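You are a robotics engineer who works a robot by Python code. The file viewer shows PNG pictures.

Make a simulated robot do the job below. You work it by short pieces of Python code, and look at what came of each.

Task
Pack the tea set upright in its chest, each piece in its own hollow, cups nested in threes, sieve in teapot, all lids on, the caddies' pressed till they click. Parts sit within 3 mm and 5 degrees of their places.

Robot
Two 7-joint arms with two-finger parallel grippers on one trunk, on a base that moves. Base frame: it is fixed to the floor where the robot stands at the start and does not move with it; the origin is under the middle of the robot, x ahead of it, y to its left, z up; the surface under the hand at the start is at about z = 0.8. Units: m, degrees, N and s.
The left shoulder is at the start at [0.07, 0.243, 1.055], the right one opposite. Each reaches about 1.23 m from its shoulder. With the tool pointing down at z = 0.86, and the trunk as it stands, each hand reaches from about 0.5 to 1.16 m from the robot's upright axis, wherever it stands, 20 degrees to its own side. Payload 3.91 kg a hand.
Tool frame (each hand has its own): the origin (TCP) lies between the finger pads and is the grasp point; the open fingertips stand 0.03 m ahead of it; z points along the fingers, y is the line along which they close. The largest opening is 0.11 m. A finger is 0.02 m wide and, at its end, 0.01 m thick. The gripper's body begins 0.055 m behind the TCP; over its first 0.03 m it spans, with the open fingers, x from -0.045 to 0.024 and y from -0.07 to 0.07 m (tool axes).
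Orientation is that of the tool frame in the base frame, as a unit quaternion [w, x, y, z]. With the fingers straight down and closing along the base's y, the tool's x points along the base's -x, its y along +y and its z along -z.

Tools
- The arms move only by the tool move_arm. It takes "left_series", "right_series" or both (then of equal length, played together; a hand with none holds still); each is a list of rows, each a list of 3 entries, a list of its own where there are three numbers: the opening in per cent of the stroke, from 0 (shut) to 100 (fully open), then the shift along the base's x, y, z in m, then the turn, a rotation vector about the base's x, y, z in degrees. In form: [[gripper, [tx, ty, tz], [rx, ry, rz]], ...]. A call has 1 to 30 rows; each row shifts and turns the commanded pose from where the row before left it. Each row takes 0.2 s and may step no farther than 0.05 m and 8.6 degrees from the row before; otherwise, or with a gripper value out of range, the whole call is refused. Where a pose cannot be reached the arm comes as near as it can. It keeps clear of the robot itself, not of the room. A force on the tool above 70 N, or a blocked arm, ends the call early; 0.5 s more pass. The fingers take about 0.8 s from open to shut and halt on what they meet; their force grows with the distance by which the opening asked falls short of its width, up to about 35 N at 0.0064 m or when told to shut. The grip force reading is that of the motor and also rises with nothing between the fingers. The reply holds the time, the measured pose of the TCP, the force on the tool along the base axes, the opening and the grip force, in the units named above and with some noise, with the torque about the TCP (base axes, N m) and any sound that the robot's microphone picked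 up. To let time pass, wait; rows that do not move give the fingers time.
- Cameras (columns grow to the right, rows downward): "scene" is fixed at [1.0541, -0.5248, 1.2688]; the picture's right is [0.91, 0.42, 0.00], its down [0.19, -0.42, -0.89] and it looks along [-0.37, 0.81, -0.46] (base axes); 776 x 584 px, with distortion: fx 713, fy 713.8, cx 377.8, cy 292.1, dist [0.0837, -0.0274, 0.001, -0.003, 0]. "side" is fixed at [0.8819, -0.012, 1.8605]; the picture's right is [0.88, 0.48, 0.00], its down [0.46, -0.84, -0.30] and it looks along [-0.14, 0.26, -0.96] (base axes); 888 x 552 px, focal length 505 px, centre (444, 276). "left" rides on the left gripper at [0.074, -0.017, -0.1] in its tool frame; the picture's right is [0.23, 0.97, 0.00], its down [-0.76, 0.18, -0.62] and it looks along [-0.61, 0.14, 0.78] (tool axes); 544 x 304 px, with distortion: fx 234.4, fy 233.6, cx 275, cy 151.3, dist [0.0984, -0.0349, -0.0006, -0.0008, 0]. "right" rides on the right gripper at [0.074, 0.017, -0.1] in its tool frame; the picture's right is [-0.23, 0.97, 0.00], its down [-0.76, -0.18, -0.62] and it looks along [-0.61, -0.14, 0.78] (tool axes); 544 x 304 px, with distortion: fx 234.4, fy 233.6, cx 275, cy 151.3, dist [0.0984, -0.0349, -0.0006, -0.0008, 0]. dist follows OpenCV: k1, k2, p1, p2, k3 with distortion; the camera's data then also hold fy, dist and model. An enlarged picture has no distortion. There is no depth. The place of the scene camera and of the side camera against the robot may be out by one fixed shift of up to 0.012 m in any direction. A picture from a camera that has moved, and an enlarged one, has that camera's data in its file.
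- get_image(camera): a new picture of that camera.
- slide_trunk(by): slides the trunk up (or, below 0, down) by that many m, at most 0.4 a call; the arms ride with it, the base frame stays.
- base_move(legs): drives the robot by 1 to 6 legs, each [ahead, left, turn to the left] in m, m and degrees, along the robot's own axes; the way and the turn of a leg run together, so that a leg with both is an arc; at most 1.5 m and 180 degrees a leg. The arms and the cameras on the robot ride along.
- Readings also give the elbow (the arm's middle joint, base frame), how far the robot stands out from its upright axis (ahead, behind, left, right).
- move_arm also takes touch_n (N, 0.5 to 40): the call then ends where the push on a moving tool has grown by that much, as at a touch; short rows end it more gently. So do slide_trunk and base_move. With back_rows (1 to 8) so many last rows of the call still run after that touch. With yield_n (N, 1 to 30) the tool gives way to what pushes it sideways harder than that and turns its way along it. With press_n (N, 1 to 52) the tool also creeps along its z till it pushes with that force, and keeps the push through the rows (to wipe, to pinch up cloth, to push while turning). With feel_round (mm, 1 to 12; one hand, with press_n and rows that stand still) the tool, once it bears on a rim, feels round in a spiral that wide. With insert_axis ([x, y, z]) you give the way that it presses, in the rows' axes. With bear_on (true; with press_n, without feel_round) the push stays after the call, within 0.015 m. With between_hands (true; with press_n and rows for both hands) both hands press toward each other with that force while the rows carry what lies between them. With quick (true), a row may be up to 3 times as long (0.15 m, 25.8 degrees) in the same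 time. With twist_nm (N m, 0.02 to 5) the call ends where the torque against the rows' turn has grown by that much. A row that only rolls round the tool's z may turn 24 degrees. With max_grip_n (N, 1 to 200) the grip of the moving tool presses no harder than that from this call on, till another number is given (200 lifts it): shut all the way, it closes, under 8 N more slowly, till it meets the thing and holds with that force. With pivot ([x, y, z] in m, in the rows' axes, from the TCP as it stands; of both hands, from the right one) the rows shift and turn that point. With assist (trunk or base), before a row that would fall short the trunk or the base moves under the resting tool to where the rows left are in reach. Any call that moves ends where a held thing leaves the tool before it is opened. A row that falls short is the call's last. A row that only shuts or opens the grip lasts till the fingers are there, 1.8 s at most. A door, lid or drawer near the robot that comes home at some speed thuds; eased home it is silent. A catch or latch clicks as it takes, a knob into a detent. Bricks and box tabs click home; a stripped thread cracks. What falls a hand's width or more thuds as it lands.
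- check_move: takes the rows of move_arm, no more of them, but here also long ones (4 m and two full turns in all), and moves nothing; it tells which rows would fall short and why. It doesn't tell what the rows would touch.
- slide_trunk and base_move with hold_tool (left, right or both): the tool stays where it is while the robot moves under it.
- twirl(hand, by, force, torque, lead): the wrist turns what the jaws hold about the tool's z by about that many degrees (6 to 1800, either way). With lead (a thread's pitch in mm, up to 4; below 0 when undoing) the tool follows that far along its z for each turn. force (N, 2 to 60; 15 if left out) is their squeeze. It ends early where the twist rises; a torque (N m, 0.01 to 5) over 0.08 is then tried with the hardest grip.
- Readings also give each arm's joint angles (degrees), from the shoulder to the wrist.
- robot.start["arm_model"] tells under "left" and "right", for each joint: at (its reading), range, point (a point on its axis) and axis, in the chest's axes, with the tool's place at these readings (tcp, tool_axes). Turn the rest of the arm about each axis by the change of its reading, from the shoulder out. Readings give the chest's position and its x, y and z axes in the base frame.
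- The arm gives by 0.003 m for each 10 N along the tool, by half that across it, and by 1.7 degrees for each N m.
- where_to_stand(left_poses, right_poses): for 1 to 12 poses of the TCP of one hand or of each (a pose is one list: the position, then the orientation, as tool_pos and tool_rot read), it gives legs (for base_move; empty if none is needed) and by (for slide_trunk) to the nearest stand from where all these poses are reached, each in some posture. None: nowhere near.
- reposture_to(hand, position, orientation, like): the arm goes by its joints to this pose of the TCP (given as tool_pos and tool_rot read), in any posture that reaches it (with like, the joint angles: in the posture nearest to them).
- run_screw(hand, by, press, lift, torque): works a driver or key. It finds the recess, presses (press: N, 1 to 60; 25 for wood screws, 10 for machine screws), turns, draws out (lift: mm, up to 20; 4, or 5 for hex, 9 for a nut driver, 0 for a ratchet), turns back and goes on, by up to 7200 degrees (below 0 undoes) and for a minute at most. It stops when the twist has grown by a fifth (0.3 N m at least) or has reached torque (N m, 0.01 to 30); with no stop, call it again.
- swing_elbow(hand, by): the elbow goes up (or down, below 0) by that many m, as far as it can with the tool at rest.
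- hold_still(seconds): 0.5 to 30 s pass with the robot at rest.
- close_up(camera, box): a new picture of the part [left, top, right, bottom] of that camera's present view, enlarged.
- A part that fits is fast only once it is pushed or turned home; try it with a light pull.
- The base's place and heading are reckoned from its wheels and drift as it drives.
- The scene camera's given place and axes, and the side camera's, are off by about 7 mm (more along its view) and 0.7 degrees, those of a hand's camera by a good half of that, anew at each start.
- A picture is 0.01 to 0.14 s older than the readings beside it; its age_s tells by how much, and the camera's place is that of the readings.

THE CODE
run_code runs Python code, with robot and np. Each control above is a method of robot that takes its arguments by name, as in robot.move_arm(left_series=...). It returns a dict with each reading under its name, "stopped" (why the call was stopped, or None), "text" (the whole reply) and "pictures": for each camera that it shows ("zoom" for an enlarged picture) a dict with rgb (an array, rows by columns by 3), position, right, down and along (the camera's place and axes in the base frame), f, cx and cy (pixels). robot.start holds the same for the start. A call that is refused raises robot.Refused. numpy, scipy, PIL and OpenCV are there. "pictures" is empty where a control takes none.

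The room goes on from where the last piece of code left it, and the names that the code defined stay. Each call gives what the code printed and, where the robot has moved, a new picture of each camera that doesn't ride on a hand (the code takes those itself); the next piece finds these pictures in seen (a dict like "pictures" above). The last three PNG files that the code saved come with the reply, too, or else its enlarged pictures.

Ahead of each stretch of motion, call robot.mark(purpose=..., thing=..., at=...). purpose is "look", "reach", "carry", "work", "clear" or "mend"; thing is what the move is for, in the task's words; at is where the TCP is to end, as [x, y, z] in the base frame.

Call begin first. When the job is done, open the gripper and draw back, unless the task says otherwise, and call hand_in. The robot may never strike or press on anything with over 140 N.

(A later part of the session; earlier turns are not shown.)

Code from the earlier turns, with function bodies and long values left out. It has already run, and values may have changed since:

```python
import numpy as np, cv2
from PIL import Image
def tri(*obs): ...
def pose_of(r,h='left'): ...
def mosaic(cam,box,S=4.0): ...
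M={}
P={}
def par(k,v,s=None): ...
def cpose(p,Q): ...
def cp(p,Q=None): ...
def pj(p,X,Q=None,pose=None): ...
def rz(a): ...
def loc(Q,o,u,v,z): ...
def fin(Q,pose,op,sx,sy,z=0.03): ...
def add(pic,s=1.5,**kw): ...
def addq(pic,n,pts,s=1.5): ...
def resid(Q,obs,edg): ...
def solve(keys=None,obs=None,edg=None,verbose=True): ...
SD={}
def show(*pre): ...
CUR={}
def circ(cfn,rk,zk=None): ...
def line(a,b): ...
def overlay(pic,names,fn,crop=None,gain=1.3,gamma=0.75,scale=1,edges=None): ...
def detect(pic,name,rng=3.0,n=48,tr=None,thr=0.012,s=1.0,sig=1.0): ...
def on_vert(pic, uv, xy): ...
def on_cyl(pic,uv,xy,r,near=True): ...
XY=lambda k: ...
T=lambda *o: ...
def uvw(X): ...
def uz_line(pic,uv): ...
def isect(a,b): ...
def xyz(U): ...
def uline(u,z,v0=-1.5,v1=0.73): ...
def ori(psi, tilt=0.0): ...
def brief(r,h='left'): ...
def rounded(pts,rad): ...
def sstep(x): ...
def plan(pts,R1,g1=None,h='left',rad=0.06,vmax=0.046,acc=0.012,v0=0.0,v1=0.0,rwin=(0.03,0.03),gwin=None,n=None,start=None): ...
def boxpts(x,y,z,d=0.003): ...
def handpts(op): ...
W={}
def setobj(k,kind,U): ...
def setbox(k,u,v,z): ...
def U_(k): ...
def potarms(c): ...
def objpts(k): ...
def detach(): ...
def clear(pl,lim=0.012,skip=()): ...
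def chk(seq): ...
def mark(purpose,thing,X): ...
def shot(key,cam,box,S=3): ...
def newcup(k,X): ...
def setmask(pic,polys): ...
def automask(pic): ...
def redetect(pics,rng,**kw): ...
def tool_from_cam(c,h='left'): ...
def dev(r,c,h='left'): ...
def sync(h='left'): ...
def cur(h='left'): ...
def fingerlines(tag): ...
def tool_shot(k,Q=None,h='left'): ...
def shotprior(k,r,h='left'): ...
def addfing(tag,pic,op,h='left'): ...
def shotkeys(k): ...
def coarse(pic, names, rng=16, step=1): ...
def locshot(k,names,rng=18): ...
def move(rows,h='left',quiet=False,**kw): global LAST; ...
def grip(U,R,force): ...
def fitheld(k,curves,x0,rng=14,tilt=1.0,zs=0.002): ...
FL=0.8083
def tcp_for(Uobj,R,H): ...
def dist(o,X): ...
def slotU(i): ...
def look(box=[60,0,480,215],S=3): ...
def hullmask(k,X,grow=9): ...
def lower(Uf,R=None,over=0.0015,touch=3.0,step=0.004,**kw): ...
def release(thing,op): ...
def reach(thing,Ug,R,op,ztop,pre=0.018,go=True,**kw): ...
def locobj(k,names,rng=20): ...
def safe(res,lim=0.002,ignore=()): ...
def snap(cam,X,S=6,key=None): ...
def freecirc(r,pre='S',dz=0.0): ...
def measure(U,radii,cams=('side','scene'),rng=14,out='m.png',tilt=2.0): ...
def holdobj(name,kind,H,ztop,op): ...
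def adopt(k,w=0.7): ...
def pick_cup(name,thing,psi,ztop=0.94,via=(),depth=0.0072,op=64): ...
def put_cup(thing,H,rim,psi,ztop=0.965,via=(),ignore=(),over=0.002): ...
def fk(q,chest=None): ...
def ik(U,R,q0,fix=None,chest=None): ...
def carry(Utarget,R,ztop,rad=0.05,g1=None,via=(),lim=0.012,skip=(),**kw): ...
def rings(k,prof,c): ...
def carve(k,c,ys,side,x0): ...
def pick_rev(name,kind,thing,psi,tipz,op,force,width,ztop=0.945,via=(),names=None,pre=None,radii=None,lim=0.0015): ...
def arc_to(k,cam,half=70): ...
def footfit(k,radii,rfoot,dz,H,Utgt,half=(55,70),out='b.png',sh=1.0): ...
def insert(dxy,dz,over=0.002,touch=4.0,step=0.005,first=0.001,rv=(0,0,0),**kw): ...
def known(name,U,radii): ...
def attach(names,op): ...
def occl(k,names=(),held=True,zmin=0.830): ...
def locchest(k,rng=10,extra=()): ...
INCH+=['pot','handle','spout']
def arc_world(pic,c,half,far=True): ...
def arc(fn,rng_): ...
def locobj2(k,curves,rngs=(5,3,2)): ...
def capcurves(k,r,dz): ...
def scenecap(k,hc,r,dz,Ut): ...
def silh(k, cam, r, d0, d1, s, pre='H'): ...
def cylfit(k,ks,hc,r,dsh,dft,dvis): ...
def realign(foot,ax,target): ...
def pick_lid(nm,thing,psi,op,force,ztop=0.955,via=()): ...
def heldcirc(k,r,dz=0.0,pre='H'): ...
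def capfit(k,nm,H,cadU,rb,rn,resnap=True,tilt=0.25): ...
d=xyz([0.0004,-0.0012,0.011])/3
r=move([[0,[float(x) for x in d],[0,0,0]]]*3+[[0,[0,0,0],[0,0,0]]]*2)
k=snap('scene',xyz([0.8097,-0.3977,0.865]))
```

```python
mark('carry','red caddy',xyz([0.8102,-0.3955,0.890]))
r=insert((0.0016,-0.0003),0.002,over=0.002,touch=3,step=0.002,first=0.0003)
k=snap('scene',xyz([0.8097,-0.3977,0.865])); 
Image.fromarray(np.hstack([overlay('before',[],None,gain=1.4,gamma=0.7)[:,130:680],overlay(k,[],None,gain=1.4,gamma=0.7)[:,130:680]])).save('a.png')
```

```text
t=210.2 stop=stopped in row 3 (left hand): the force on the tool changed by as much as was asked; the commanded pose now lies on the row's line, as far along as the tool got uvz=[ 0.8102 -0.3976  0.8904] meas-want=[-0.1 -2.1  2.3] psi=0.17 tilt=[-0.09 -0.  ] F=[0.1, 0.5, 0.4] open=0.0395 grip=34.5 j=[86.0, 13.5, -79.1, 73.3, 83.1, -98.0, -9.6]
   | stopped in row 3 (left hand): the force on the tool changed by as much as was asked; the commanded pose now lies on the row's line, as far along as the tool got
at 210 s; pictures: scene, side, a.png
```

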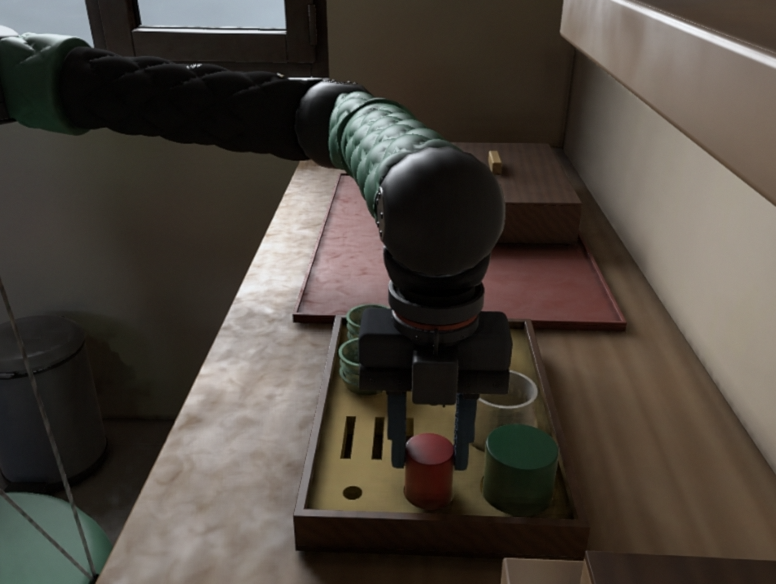

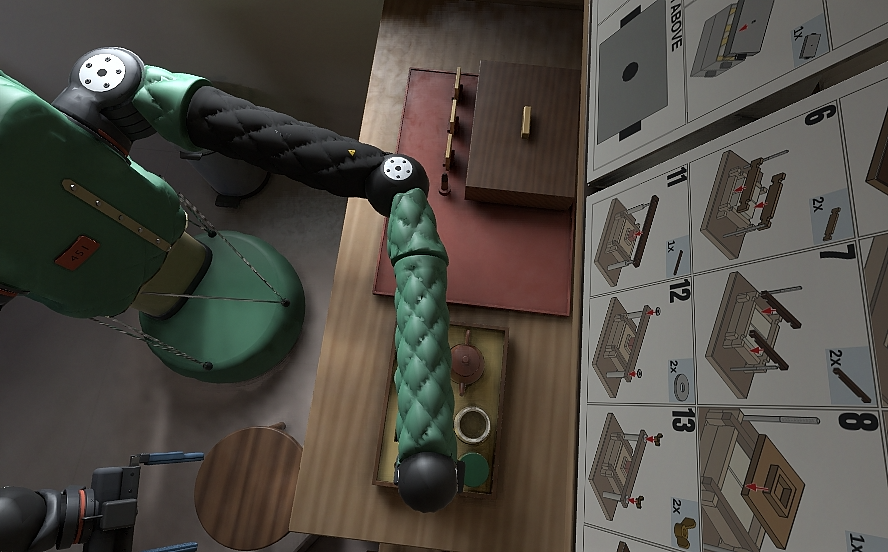

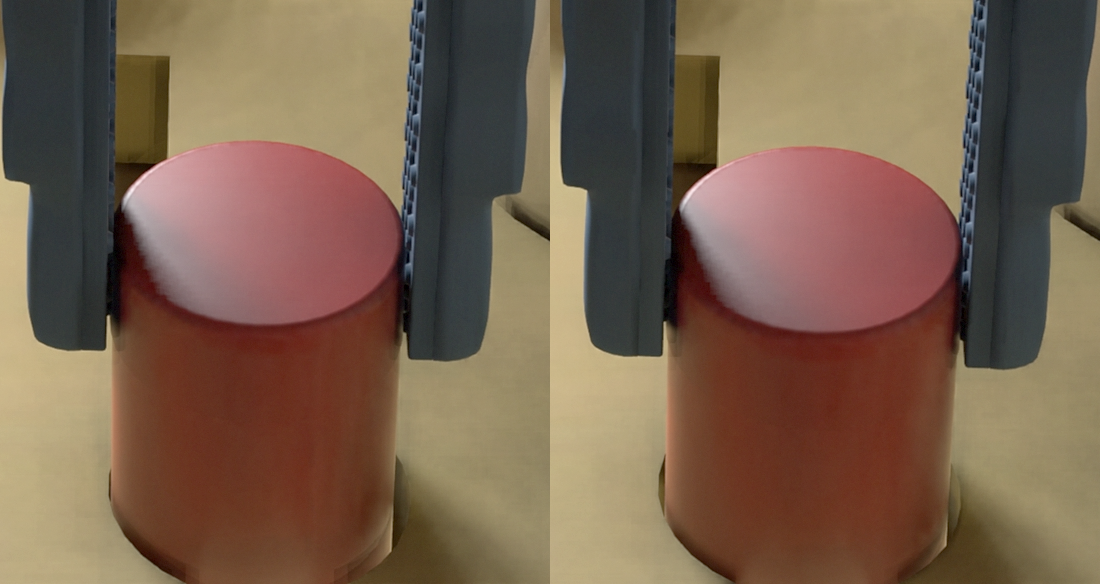

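```python
release('red caddy lid',44)
setobj('rl','rl',[0.8102,-0.3977,0.8602]); INCH.append('rl')
k=snap('side',xyz([0.766,0.33,0.85]),S=4)
cos=[f'co{i}{e}' for i in (1,2,3) for e in ('NWNE','NESE','SESW','SWNW')]
a=overlay(k,cos,None,gain=1.6,gamma=0.7); b=overlay(k,[],None,gain=1.6,gamma=0.7)
Image.fromarray(np.hstack([a[:,200:700],b[:,200:700]])).save('a.png')
print({k:round(v,4) for k,v in P.items() if k.startswith(('co','br','sl','hb','lid','ch.'))})
for n in ['co1','cos1','br','brs','lid','lidh']: print(n,W[n])
print([n for n in CUR if n.startswith(('co','br','lid','hb','ch'))])
```

```text
t=210.8 stop=None uvz=[ 0.8101 -0.3976  0.8903] meas-want=[-0.3  0.2 -0.4] psi=0.29 tilt=[-0.06  0.12] F=[1.2, 0.4, 0.0] open=0.0485 grip=0.2 j=[86.0, 13.4, -79.1, 73.3, 83.1, -98.0, -9.6]
{'ch.x': np.float64(0.8634), 'ch.y': np.float64(0.0388), 'ch.a': np.float64(0.3752), 'ch.w': np.float64(0.1155), 'ch.l': np.float64(0.162), 'ch.z': np.float64(0.8401), 'ch.t': np.float64(0.007), 'sl1.u': np.float64(-0.082), 'sl2.u': np.float64(-0.0541), 'sl3.u': np.float64(-0.0261), 'sl.v': np.float64(-0.0518), 'sl.w': np.float64(0.0047), 'sl.l': np.float64(0.0308), 'co1.x': np.float64(0.6149), 'co1.y': np.float64(0.5298), 'co1.a': np.float64(0.3719), 'co2.x': np.float64(0.5822), 'co2.y': np.float64(0.6137), 'co2.a': np.float64(0.3707), 'co3.x': np.float64(0.5496), 'co3.y': np.float64(0.6978), 'co3.a': np.float64(0.3735), 'co.w': np.float64(0.0037), 'co.l': np.float64(0.0295), 'co.z': np.float64(0.8672), 'lid.x': np.float64(0.7442), 'lid.y': np.float64(0.6467), 'lid.a': np.float64(0.3704), 'lid.z': np.float64(0.8803), 'br.x': np.float64(0.6439), 'br.y': np.float64(0.4551), 'br.z': np.float64(0.8879), 'hb.u': np.float64(-0.072), 'hb.v': np.float64(-0.1248), 'hb.r': np.float64(0.0083)}
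co1 ('box', array([0.7621, 0.2391, 0.8087]), array([0.7693, 0.2981, 0.868 ]))
cos1 ('box', array([0.7527, 0.2496, 0.8087]), array([0.7787, 0.2876, 0.822 ]))
br ('rev', array([0.7655, 0.1886, 0.8087]), array([[0.   , 0.007],
       [0.066, 0.007],
       [0.08 , 0.003]]))
brs ('rev', array([0.7655, 0.1886, 0.8087]), array([[0.   , 0.014],
       [0.014, 0.014]]))
lid ('box', array([0.8127, 0.1681, 0.8087]), array([1.0437, 0.4921, 0.881 ]))
lidh ('box', array([0.9202, 0.2961, 0.881 ]), array([0.9362, 0.3641, 0.903 ]))
['hb', 'co1NWNE', 'co1NESE', 'co1SESW', 'co1SWNW', 'co2NWNE', 'co2NESE', 'co2SESW', 'co2SWNW', 'co3NWNE', 'co3NESE', 'co3SESW', 'co3SWNW', 'chiNWNE', 'choNWNE', 'lidNWNE', 'chiNESE', 'choNESE', 'lidNESE', 'chiSESW', 'choSESW', 'lidSESW', 'chiSWNW', 'choSWNW', 'lidSWNW']
at 211 s; pictures: scene, side, a.png
```

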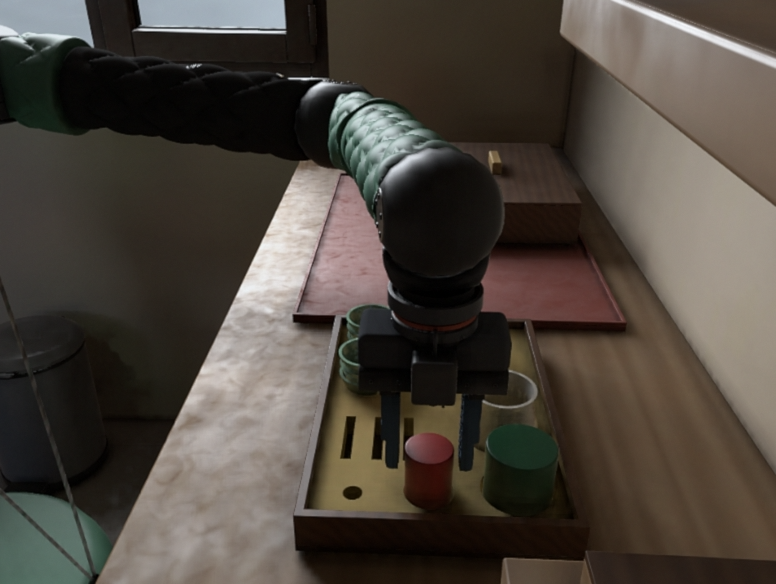

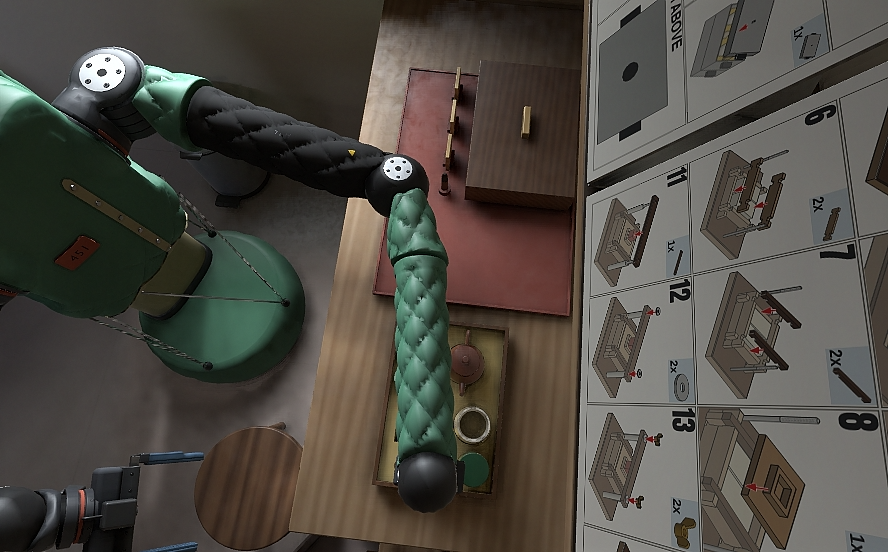

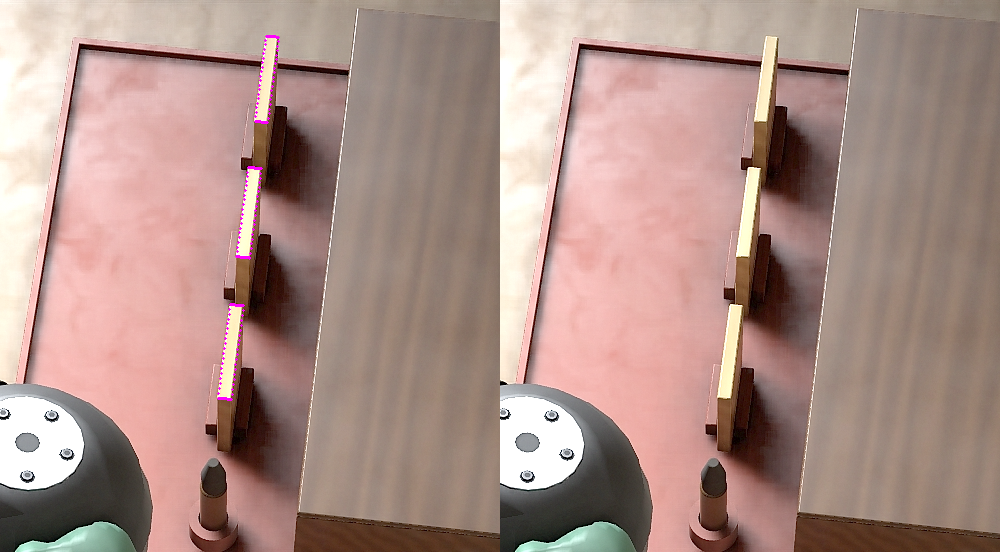

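```python
Ub=U_('br'); print(Ub,U_('hb'))
Ug=np.array([Ub[0],Ub[1],0.8744])
pl=reach('brush',Ug,ori(0.2),30,0.945,pre=0.046,go=False,rad=0.04,gwin=(0.08,0.2))
res=clear(pl); safe(res,0.002,ignore=('rl','rc'))
print(uvw(pl['ps']).round(3)[[0,1,2,3,4,5,-5,-4,-3,-2,-1]])
```

```text
[0.7653 0.1901 0.8879] [ 0.7469 -0.4026  0.8302]
19 rows; near: hand-rc 6.9@1, hand-rl 4.1@2, hand-gl 11.5@1
[[ 0.81  -0.398  0.89 ]
 [ 0.81  -0.398  0.896]
 [ 0.81  -0.397  0.914]
 [ 0.809 -0.383  0.939]
 [ 0.806 -0.344  0.945]
 [ 0.803 -0.3    0.945]
 [ 0.769  0.138  0.945]
 [ 0.767  0.166  0.944]
 [ 0.766  0.184  0.936]
 [ 0.765  0.19   0.925]
 [ 0.765  0.19   0.92 ]]
at 211 s; pictures: none, as the robot has not moved
```

```python
mark('reach','brush',xyz(Ug)); move(pl['rows'])
k=look([60,0,480,230]); overlay(k,['co1NWNE','co1NESE','co1SESW','co1SWNW','lidSWNW','lidSESW'],'a.png',gain=1.5,gamma=0.7)
ks=snap('scene',xyz([0.7655,0.19,0.86])); overlay(ks,[],'b.png',gain=1.6,gamma=0.7)
rcl=measure(np.array([0.8102,-0.3977,0.8802]),[0.0205],out='c.png')
```

```text
t=215.5 stop=None uvz=[0.7656 0.1903 0.9208] meas-want=[1.5 0.9 1.7] psi=0.20 tilt=[-0.09 -0.27] F=[0.5, 0.0, -0.3] open=0.0325 grip=0.3 j=[79.6, 74.7, -70.5, 116.5, 91.7, -99.3, -27.0]
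measured [ 0.81   -0.3962  0.877 ] off mm [-0.2  1.5 -3.2] tilt [2.  0.3] rms 1.12 107
at 216 s; pictures: scene, side, a.png, b.png, c.png
```

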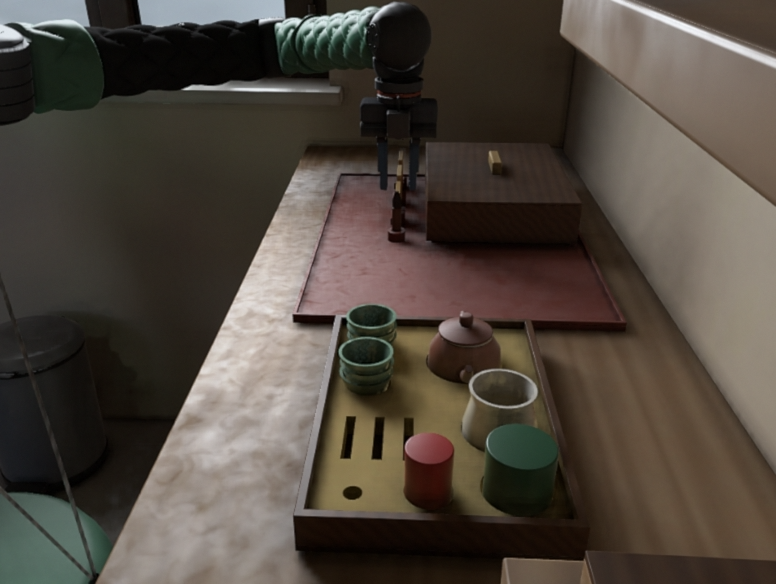

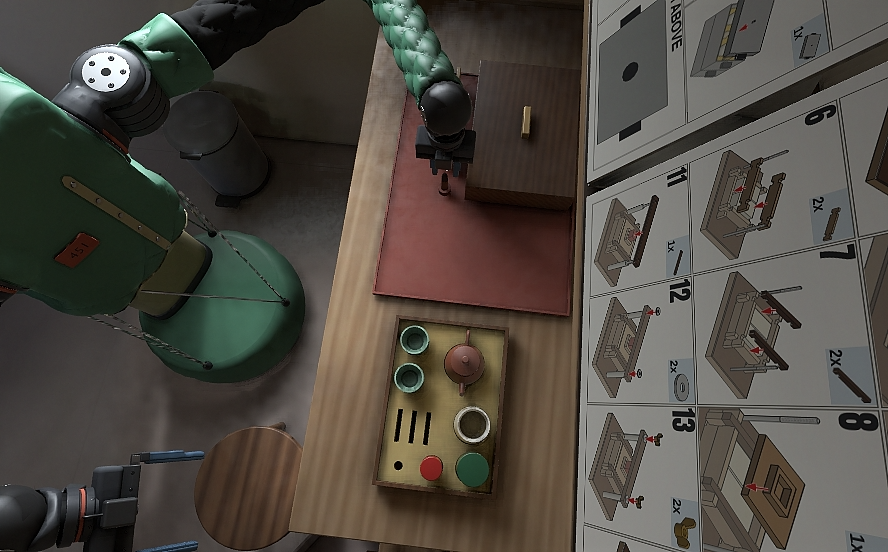

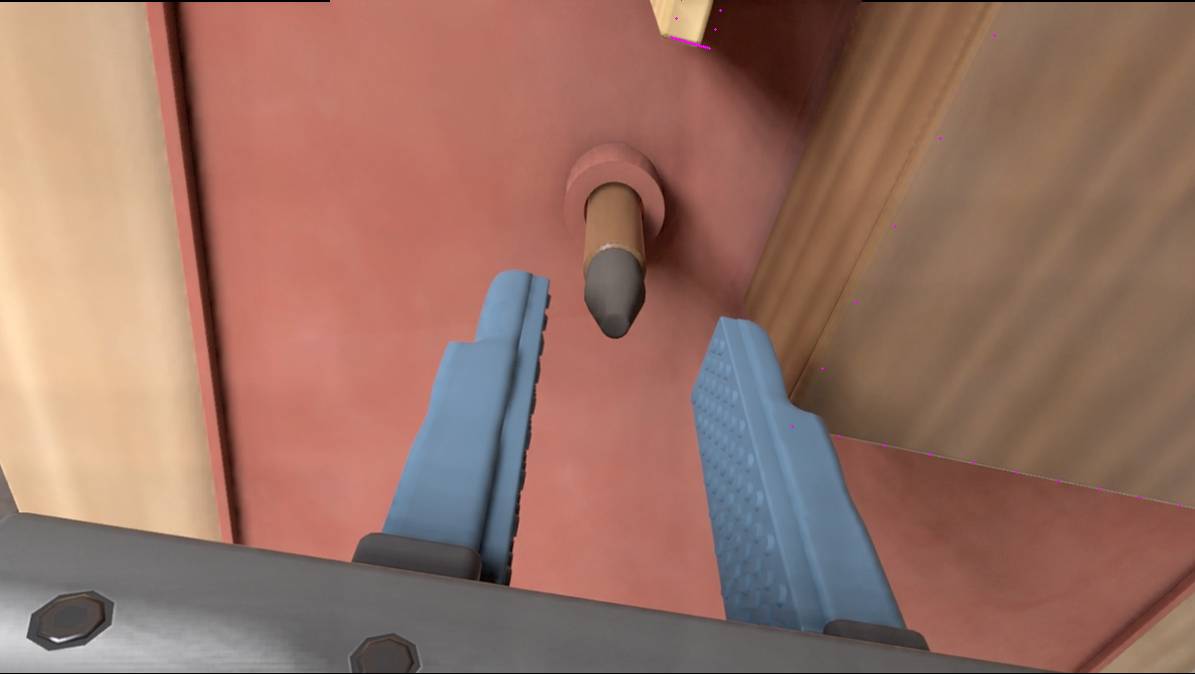

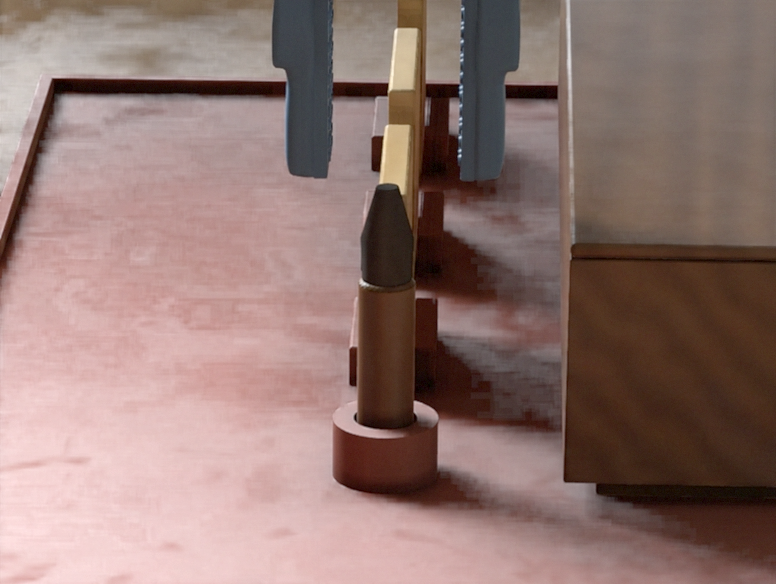

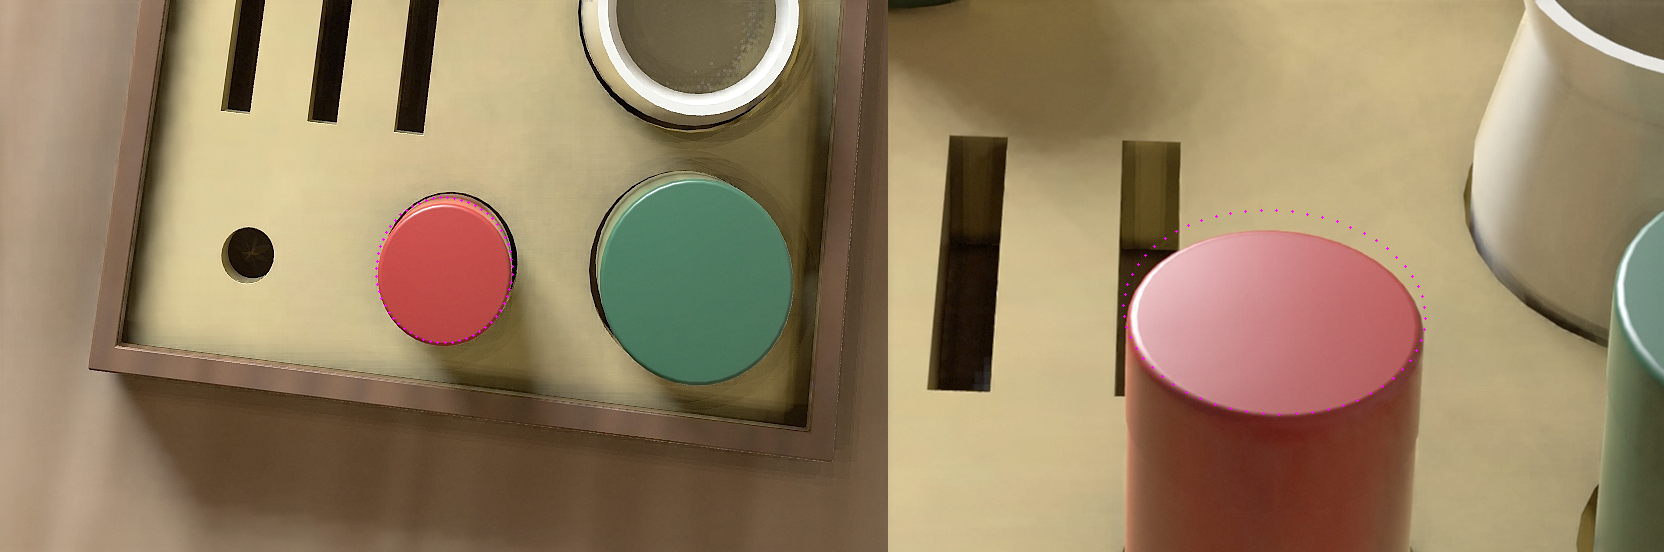

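```python
print(measure(np.array([0.8102,-0.3977,0.8742]),[0.0196],out='c.png'))
```

```text
measured [ 0.81   -0.398   0.8767] off mm [-0.2 -0.3  2.5] tilt [-0.8 -1. ] rms 0.94 141
[ 0.81   -0.398   0.8767]
at 216 s; pictures: c.png
```

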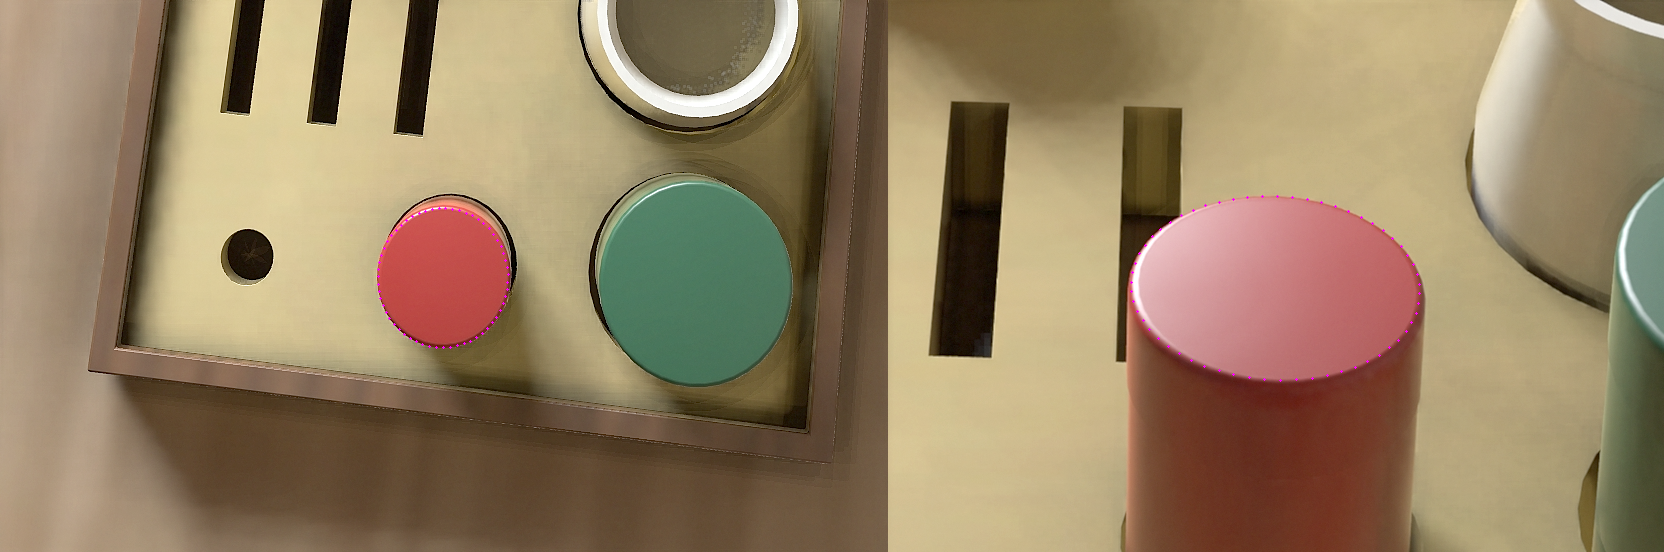

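```python
def bfoot(Q): return xyz([Q['B.u'],Q['B.v'],Q['B.z']])
def baxis(Q): a=xyz([Q['B.a'],Q['B.b'],1.0]); return a/np.linalg.norm(a)
def bsil(cam,s,h0,h1):
    def fn(Q,t):
        c=bfoot(Q); ax=baxis(Q); e=cpose(M[cam],Q)[0]-c; e=e-ax*(e@ax); D=np.linalg.norm(e); e/=D; w=np.cross(ax,e); r=Q['B.r']; ca=r/D
        return c+r*(ca*e+s*np.sqrt(1-ca*ca)*w)+ax[None]*(h0+(h1-h0)*t)[:,None]
    fn.closed=False; return fn
def bring(cam,h,half=70,r='B.r',far=False):
    def fn(Q,t):
        c=bfoot(Q); ax=baxis(Q); e=cpose(M[cam],Q)[0]-c; e=e-ax*(e@ax); e/=np.linalg.norm(e); w=np.cross(ax,e); a=np.radians(half)*(2*t-1)+(np.pi if far else 0)
        hh=Q[h] if isinstance(h,str) else h; rr=Q[r] if isinstance(r,str) else r
        return c+ax*hh+rr*(np.cos(a)[:,None]*e+np.sin(a)[:,None]*w)
    fn.closed=False; return fn
def wcirc(u,v,z,r):
    def fn(Q,t):
        g=lambda x: Q[x] if isinstance(x,str) else x
        return xyz(np.stack([g(u)+g(r)*np.cos(t),g(v)+g(r)*np.sin(t),np.full(len(t),g(z))],1))
    fn.closed=True; return fn
for n,v,s in [('B.u',0.7653,0.003),('B.v',0.1901,0.003),('B.z',FL,1e-5),('B.a',0,0.02),('B.b',0,0.02),('B.r',0.0069,0.001),('B.h',0.051,0.005),('Bh.u',0.7653,0.003),('Bh.v',0.19,0.003),('Bh.z',0.822,0.002),('Bh.r',0.0135,0.002)]: par(n,v,s)
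hold=wcirc('Bh.u','Bh.v','Bh.z','Bh.r')
ck=[bsil(k,1,0.016,0.048),bsil(k,-1,0.016,0.048),bring(k,'B.h',50),hold]; cs=[bsil(ks,1,0.018,0.048),bsil(ks,-1,0.018,0.048),bring(ks,'B.h',60),hold]
a=overlay(k,ck,None,crop=(480,100,760,380),gain=1.5,gamma=0.7,scale=2.5); b=overlay(ks,cs,None,crop=(250,160,530,510),gain=1.6,gamma=0.7,scale=2)
Image.fromarray(np.hstack([a,b])).save('a.png')
```

```text
at 216 s; pictures: a.png
```

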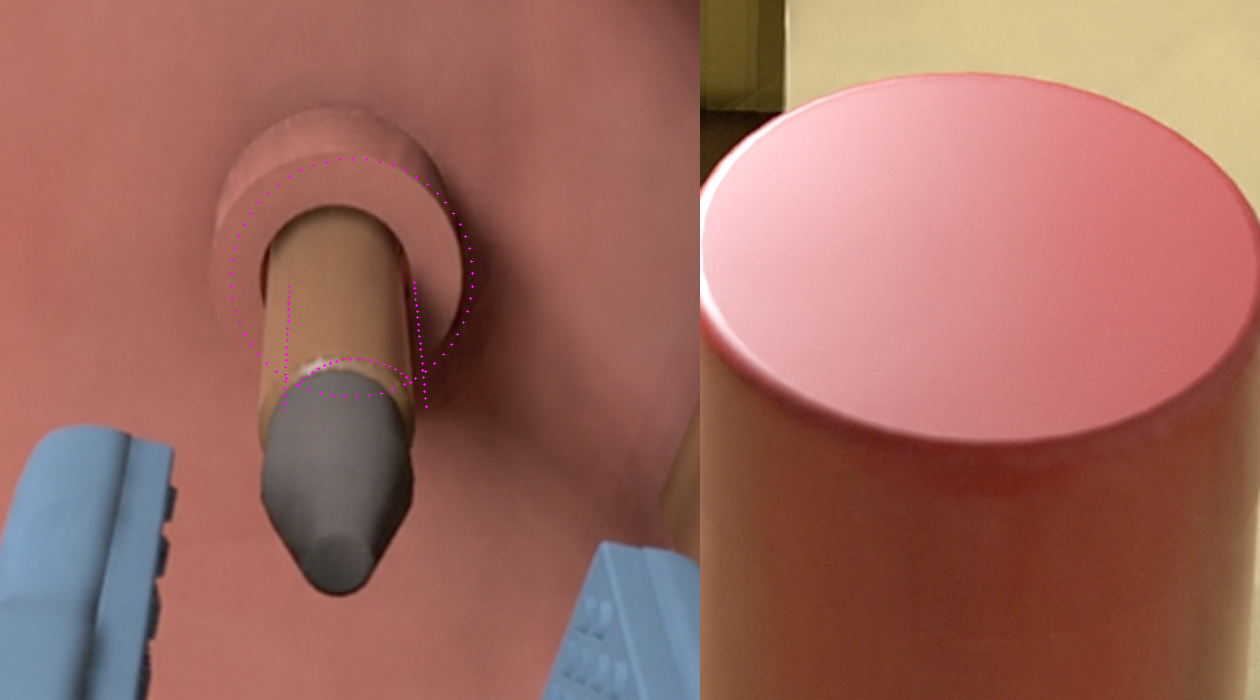

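```python
ks=snap('scene',xyz([0.7655,0.19,0.86]),key='sB')
cs=[bsil(ks,1,0.018,0.048),bsil(ks,-1,0.018,0.048),bring(ks,'B.h',60),hold]
P[k+'.t0']+=0.0016; P[k+'.t1']+=0.0005
refs=['co1SESW','co1NESE','co1SWNW','lidSWNW','lidSESW']
for r_ in (6,4,2.5):
    E=[e for n in ck for e in [detect(k,n,r_,n=24)] if e]+[e for n in cs for e in [detect(ks,n,r_,n=24)] if e]+[e for n in refs for e in [detect(k,n,r_,n=60,s=3)] if e]
    solve(shotkeys(k)+['B.u','B.v','B.a','B.b','B.r','B.h','Bh.u','Bh.v','Bh.z','Bh.r'],[],E,False)
print({n:(round(P[n],4),round(SD[n],4)) for n in ['B.u','B.v','B.a','B.b','B.r','B.h','Bh.u','Bh.v','Bh.z','Bh.r']}, uvw(tool_shot(k)[0]))
a=overlay(k,ck,None,crop=(480,100,760,380),gain=1.5,gamma=0.7,scale=2.5,edges=E); b=overlay(ks,cs,None,crop=(250,160,530,510),gain=1.6,gamma=0.7,scale=2,edges=E)
Image.fromarray(np.hstack([a,b])).save('a.png')
```

```text
{'B.u': (np.float64(0.7652), np.float64(0.0001)), 'B.v': (np.float64(0.1902), np.float64(0.0006)), 'B.a': (np.float64(0.0048), np.float64(0.003)), 'B.b': (np.float64(-0.0086), np.float64(0.0097)), 'B.r': (np.float64(0.0075), np.float64(0.0)), 'B.h': (np.float64(0.0555), np.float64(0.0001)), 'Bh.u': (np.float64(0.7652), np.float64(0.0001)), 'Bh.v': (np.float64(0.1903), np.float64(0.0001)), 'Bh.z': (np.float64(0.824), np.float64(0.0001)), 'Bh.r': (np.float64(0.0139), np.float64(0.0001))} [0.7676 0.19   0.9207]
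at 216 s; pictures: a.png
```

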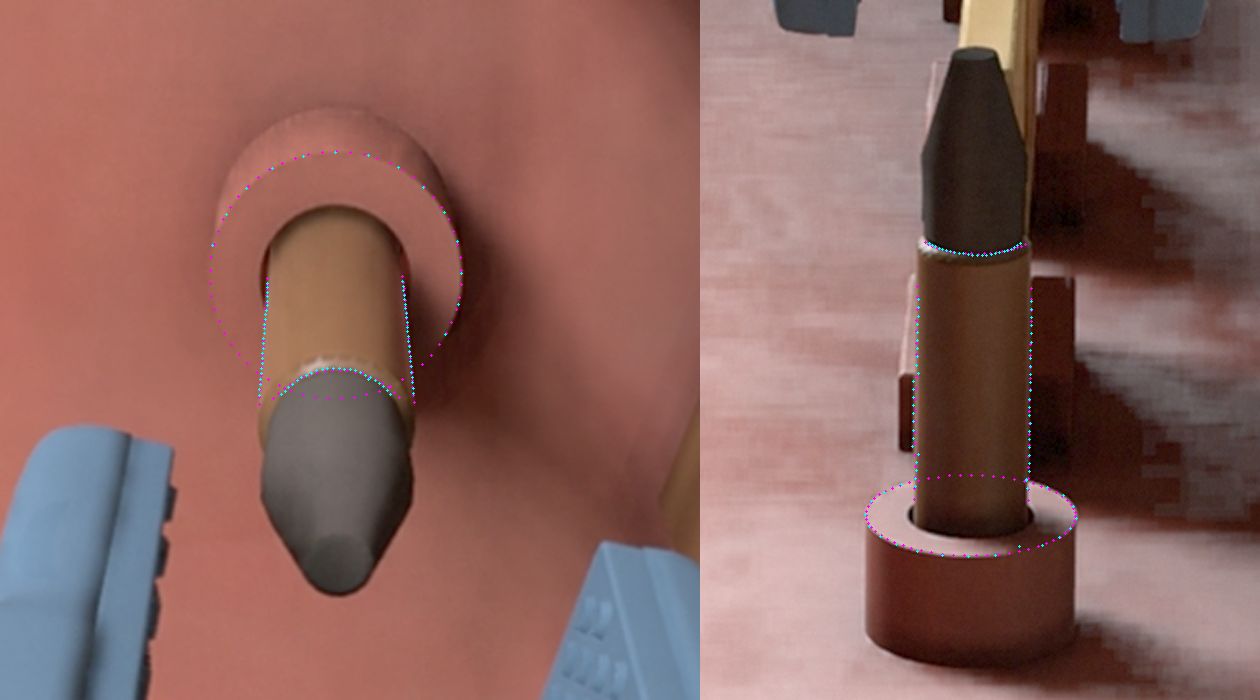

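```python
adopt(k,0.85)
Ug=np.array([0.7653,0.1902,0.8700]); mark('reach','brush',xyz(Ug))
r=grip(Ug,ori(0.2),20)
k=look([150,0,400,200],S=4); ks=snap('scene',xyz([0.7655,0.19,0.85]),key='sB')
a=overlay(k,[hold],None,gain=1.6,gamma=0.7); b=overlay(ks,[hold],None,gain=1.6,gamma=0.7)
Image.fromarray(a).save('a.png');Image.fromarray(b).save('b.png')
```

```text
6 rows; near: 
t=218.7 stop=None uvz=[0.765  0.1904 0.8698] meas-want=[-1.1  0.9 -0.8] psi=0.18 tilt=[ 0.08 -0.17] F=[0.4, -0.2, 0.2] open=0.0137 grip=20.1 j=[75.4, 75.2, -71.8, 117.4, 88.3, -94.8, -27.1]
at 219 s; pictures: scene, side, a.png, b.png
```

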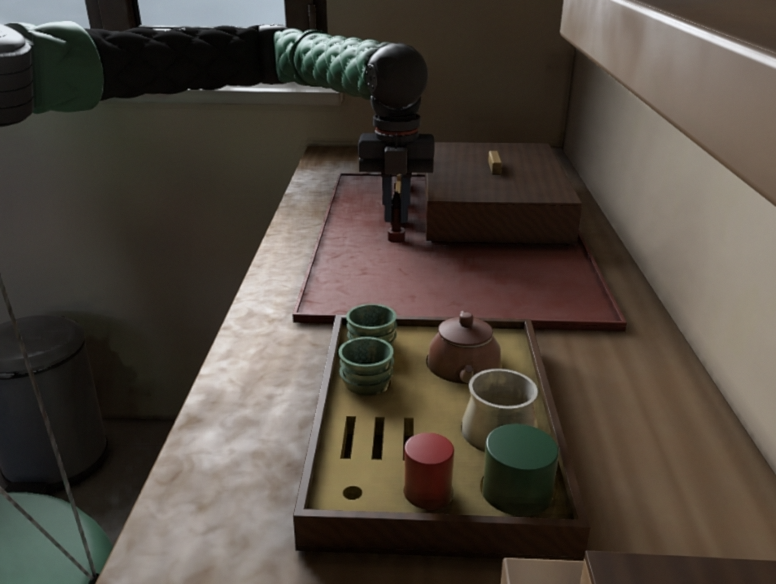

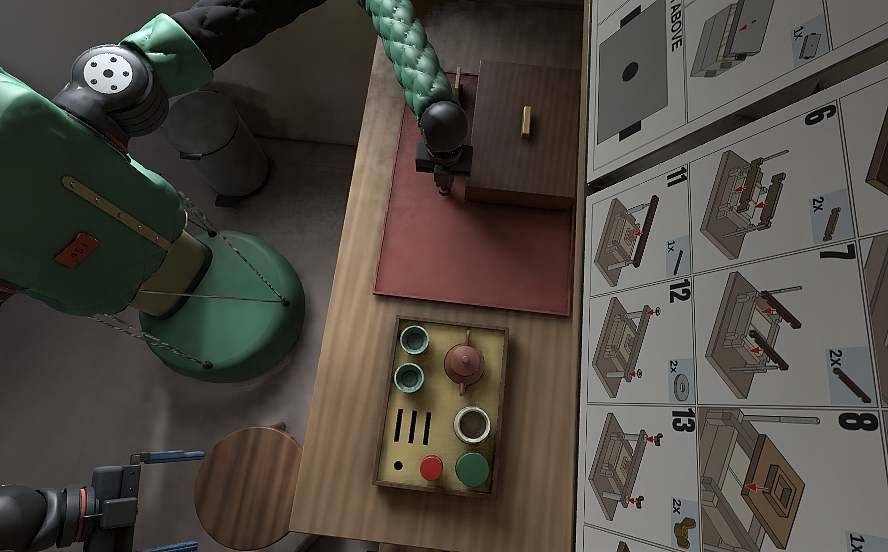

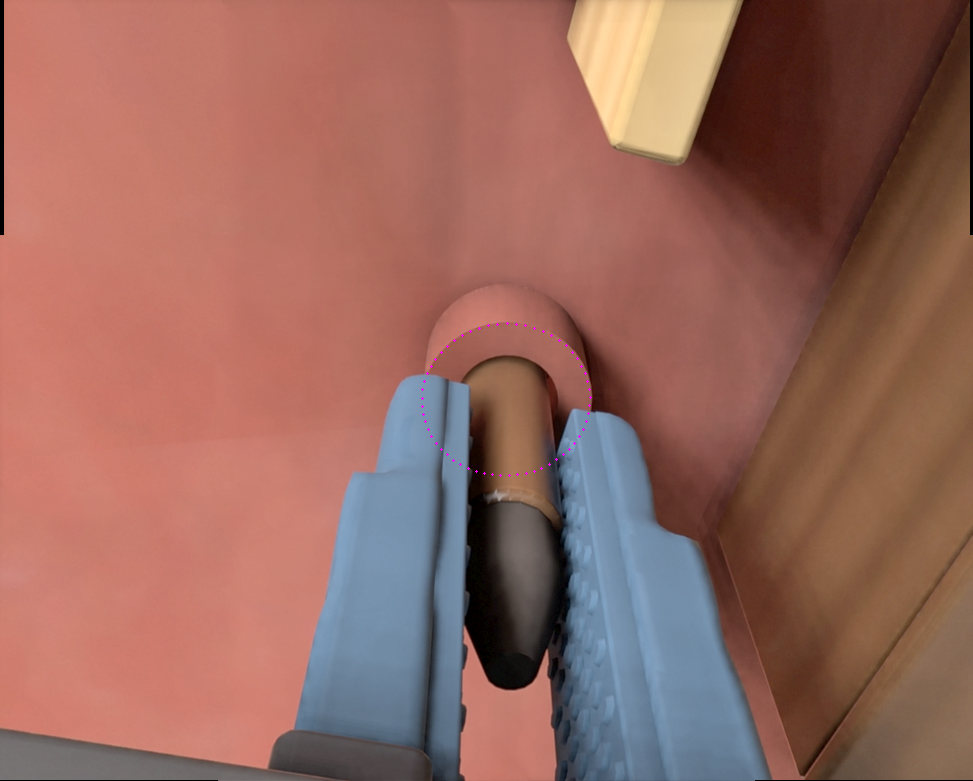

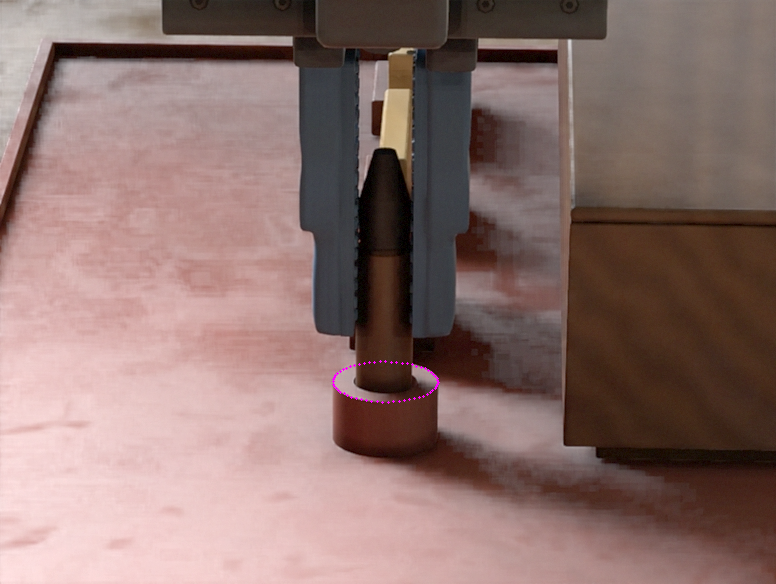

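```python
W['br']=('rev',np.array([0.765,0.1903,FL]),np.array([[0,0.0075],[0.066,0.0075],[0.08,0.003]]))
attach(['br'],0.015)
Uh=U_('hb'); Ut=np.array([Uh[0],Uh[1],0.8302+0.0038+0.0615])
pl=carry(Ut,ori(0.2),0.955,rad=0.04)
res=clear(pl); safe(res,0.002,ignore=('brs',))
print(uvw(pl['ps']).round(4)[[0,1,2,3,4,5,-5,-4,-3,-2,-1]])
mark('carry','brush',xyz([Uh[0],Uh[1],0.870])); move(pl['rows'])
kc=look([0,0,544,215]); Ec=locchest(kc)
k=look([200,20,330,150],S=6); ks=snap('scene',xyz([Uh[0],Uh[1],0.84]),key='sB')
Image.fromarray(overlay(k,['hb'],None,gain=1.6,gamma=0.7)).save('a.png');Image.fromarray(overlay(ks,['hb'],None,gain=1.6,gamma=0.7)).save('b.png')
```

```text
20 rows; near: held-brs -6.9@1, held-tray 1.8@1, held-foam 3.3@20
Traceback (most recent call last):
  File "code97", line 5, in <module>
    res=clear(pl); safe(res,0.002,ignore=('brs',))
                   ~~~~^^^^^^^^^^^^^^^^^^^^^^^^^^^
  File "code32", line 4, in safe
    assert not bad, bad
           ^^^^^^^
AssertionError: [('held', 'tray', np.float64(1.8))]
at 219 s; pictures: none, as the robot has not moved
```

```python
print(uvw(pl['ps']).round(4)[[0,1,2,3,4,5,-5,-4,-3,-2,-1]])
mark('carry','brush',xyz([Uh[0],Uh[1],0.870])); move(pl['rows'])
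kc=look([0,0,544,215]); Ec=locchest(kc)
k=look([200,20,330,150],S=6); ks=snap('scene',xyz([Uh[0],Uh[1],0.84]),key='sB')
Image.fromarray(overlay(k,['hb'],None,gain=1.6,gamma=0.7)).save('a.png');Image.fromarray(overlay(ks,['hb'],None,gain=1.6,gamma=0.7)).save('b.png')
```

```text
[[ 0.765   0.1904  0.8698]
 [ 0.765   0.1904  0.8763]
 [ 0.765   0.1904  0.8947]
 [ 0.765   0.1897  0.925 ]
 [ 0.7642  0.1632  0.9538]
 [ 0.7628  0.1174  0.955 ]
 [ 0.7476 -0.3783  0.953 ]
 [ 0.747  -0.3995  0.934 ]
 [ 0.7469 -0.4026  0.913 ]
 [ 0.7469 -0.4026  0.9001]
 [ 0.7469 -0.4026  0.8955]]
t=223.7 stop=None uvz=[ 0.7466 -0.4024  0.8957] meas-want=[-1.2  0.8  0.9] psi=0.24 tilt=[ 0.09 -0.14] F=[0.6, -0.3, -0.2] open=0.0137 grip=20.5 j=[87.9, 14.5, -82.0, 81.8, 86.3, -96.6, -1.6]
L67 hand [ 0.7463 -0.4012  0.8973] vs est mm [-0.3  1.2  1.6] rms 0.39 116 sd [0.18 0.21 0.18]
at 224 s; pictures: scene, side, a.png, b.png
```

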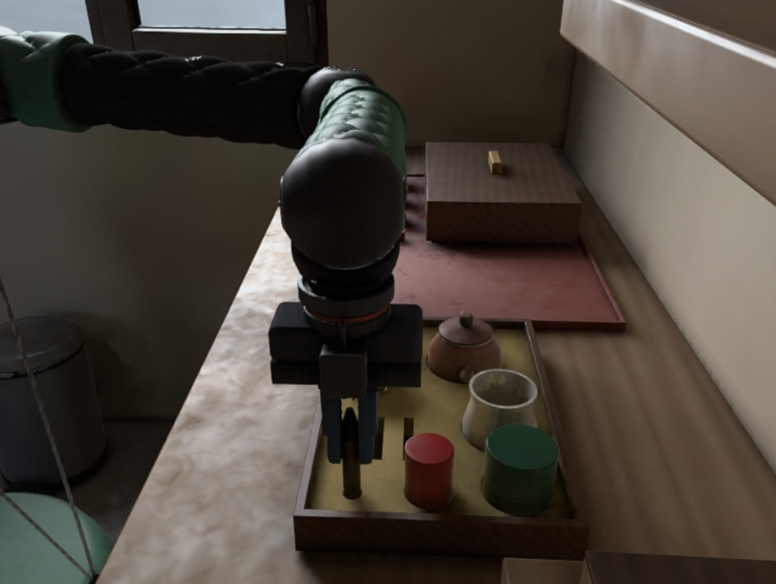

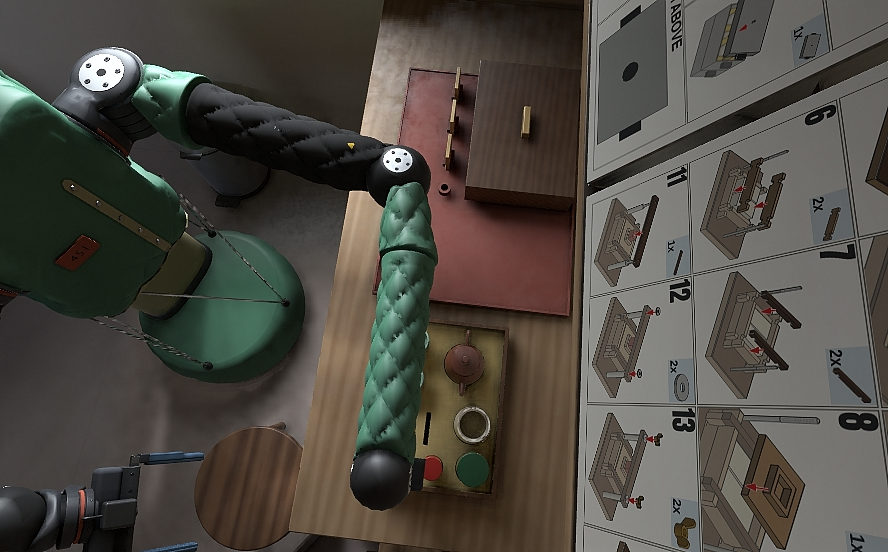

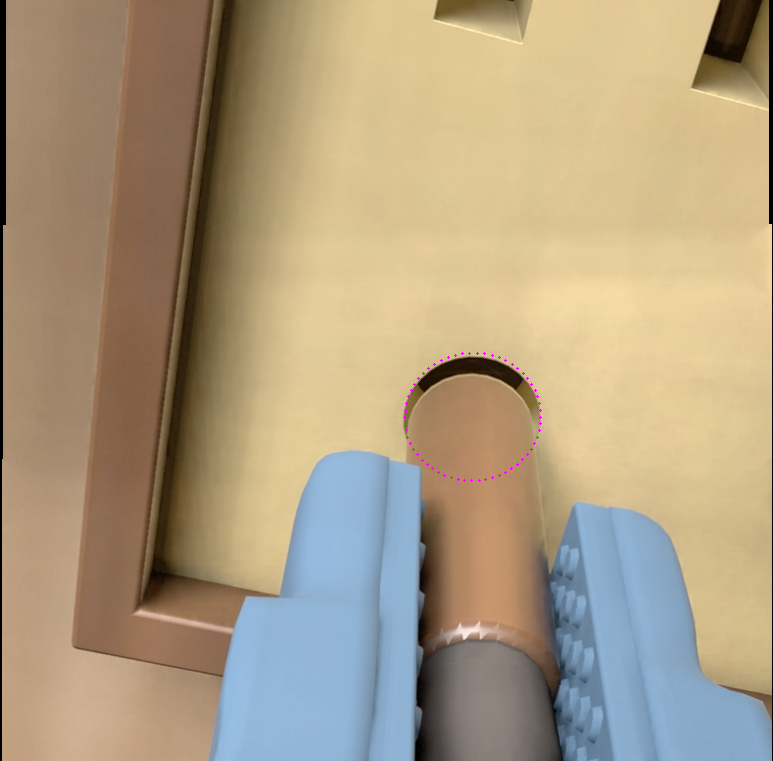

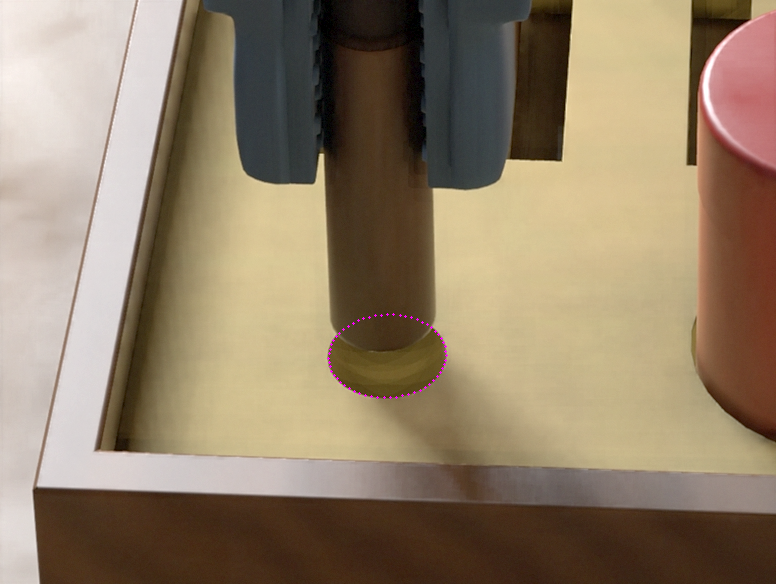

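```python
def brushfit(k,ks,z0):
    p=uvw(cur()[0])
    for n,v,s in [('B.u',p[0],0.003),('B.v',p[1],0.003),('B.z',z0,0.003),('B.a',0,0.02),('B.b',0,0.02)]: par(n,v,s)
    P['B.r']=0.0075
    hk=arc(CUR['hb'],arc_world(k,xyz(Uh),75,far=False)); hs=arc(CUR['hb'],arc_world(ks,xyz(Uh),85,far=False))
    for r_ in (7,4,2.5):
        E0=[e for n,nn in [(hk,30),('sl1SESW',6),('sl2SESW',6),('sl1NESE',40),('sl2SWNW',40),('choSWNW',80),('choSESW',80)] for e in [detect(k,n,r_,n=nn,s=(1 if n is hk or n[:2]=='sl' else 3))] if e]; solve(shotkeys(k),[],E0,False)
    ck=[bring(k,0.0006,70,r=0.0073),bsil(k,1,0.003,0.018),bsil(k,-1,0.003,0.018),bring(k,0.0555,45)]
    cs=[bring(ks,0.0006,65,r=0.0073),bsil(ks,1,0.004,0.028),bsil(ks,-1,0.004,0.028),bring(ks,0.0555,50)]
    for r_ in (9,5,3,2):
        E=E0+[e for n in ck for e in [detect(k,n,r_,n=24)] if e]+[e for n in cs for e in [detect(ks,n,r_,n=24)] if e]
        solve(['B.u','B.v','B.z','B.a','B.b'],[],E,False)
    F=np.array([P['B.u'],P['B.v'],P['B.z']]); print('foot-hole mm',((F-Uh)*1000).round(2),'tilt',np.degrees([P['B.a'],P['B.b']]).round(2),'hand',uvw(tool_shot(k)[0]),[(resid(P,[],[e]).mean().round(1),resid(P,[],[e]).std().round(1)) for e in E])
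    a=overlay(k,ck+[hk],None,crop=(300,300,650,700),gain=1.5,gamma=0.7,scale=2,edges=E); b=overlay(ks,cs+[hs],None,crop=(220,20,570,420),gain=1.6,gamma=0.7,scale=2,edges=E)
    Image.fromarray(np.hstack([a,b])).save('a.png'); return F
F=brushfit(k,ks,0.8355)
```

```text
foot-hole mm [-0.61  1.01  4.52] tilt [-0.07 -0.75] hand [ 0.7465 -0.4016  0.8965] [(np.float64(0.2), np.float64(0.4)), (np.float64(0.5), np.float64(2.1)), (np.float64(-0.7), np.float64(0.7)), (np.float64(-0.3), np.float64(0.1)), (np.float64(-0.4), np.float64(0.1)), (np.float64(0.1), np.float64(0.7)), (np.float64(-1.4), np.float64(0.4)), (np.float64(0.9), np.float64(0.2)), (np.float64(0.0), np.float64(1.0)), (np.float64(-0.9), np.float64(1.6)), (np.float64(-0.7), np.float64(0.1)), (np.float64(0.8), np.float64(0.1)), (np.float64(0.1), np.float64(0.2))]
at 224 s; pictures: a.png
```

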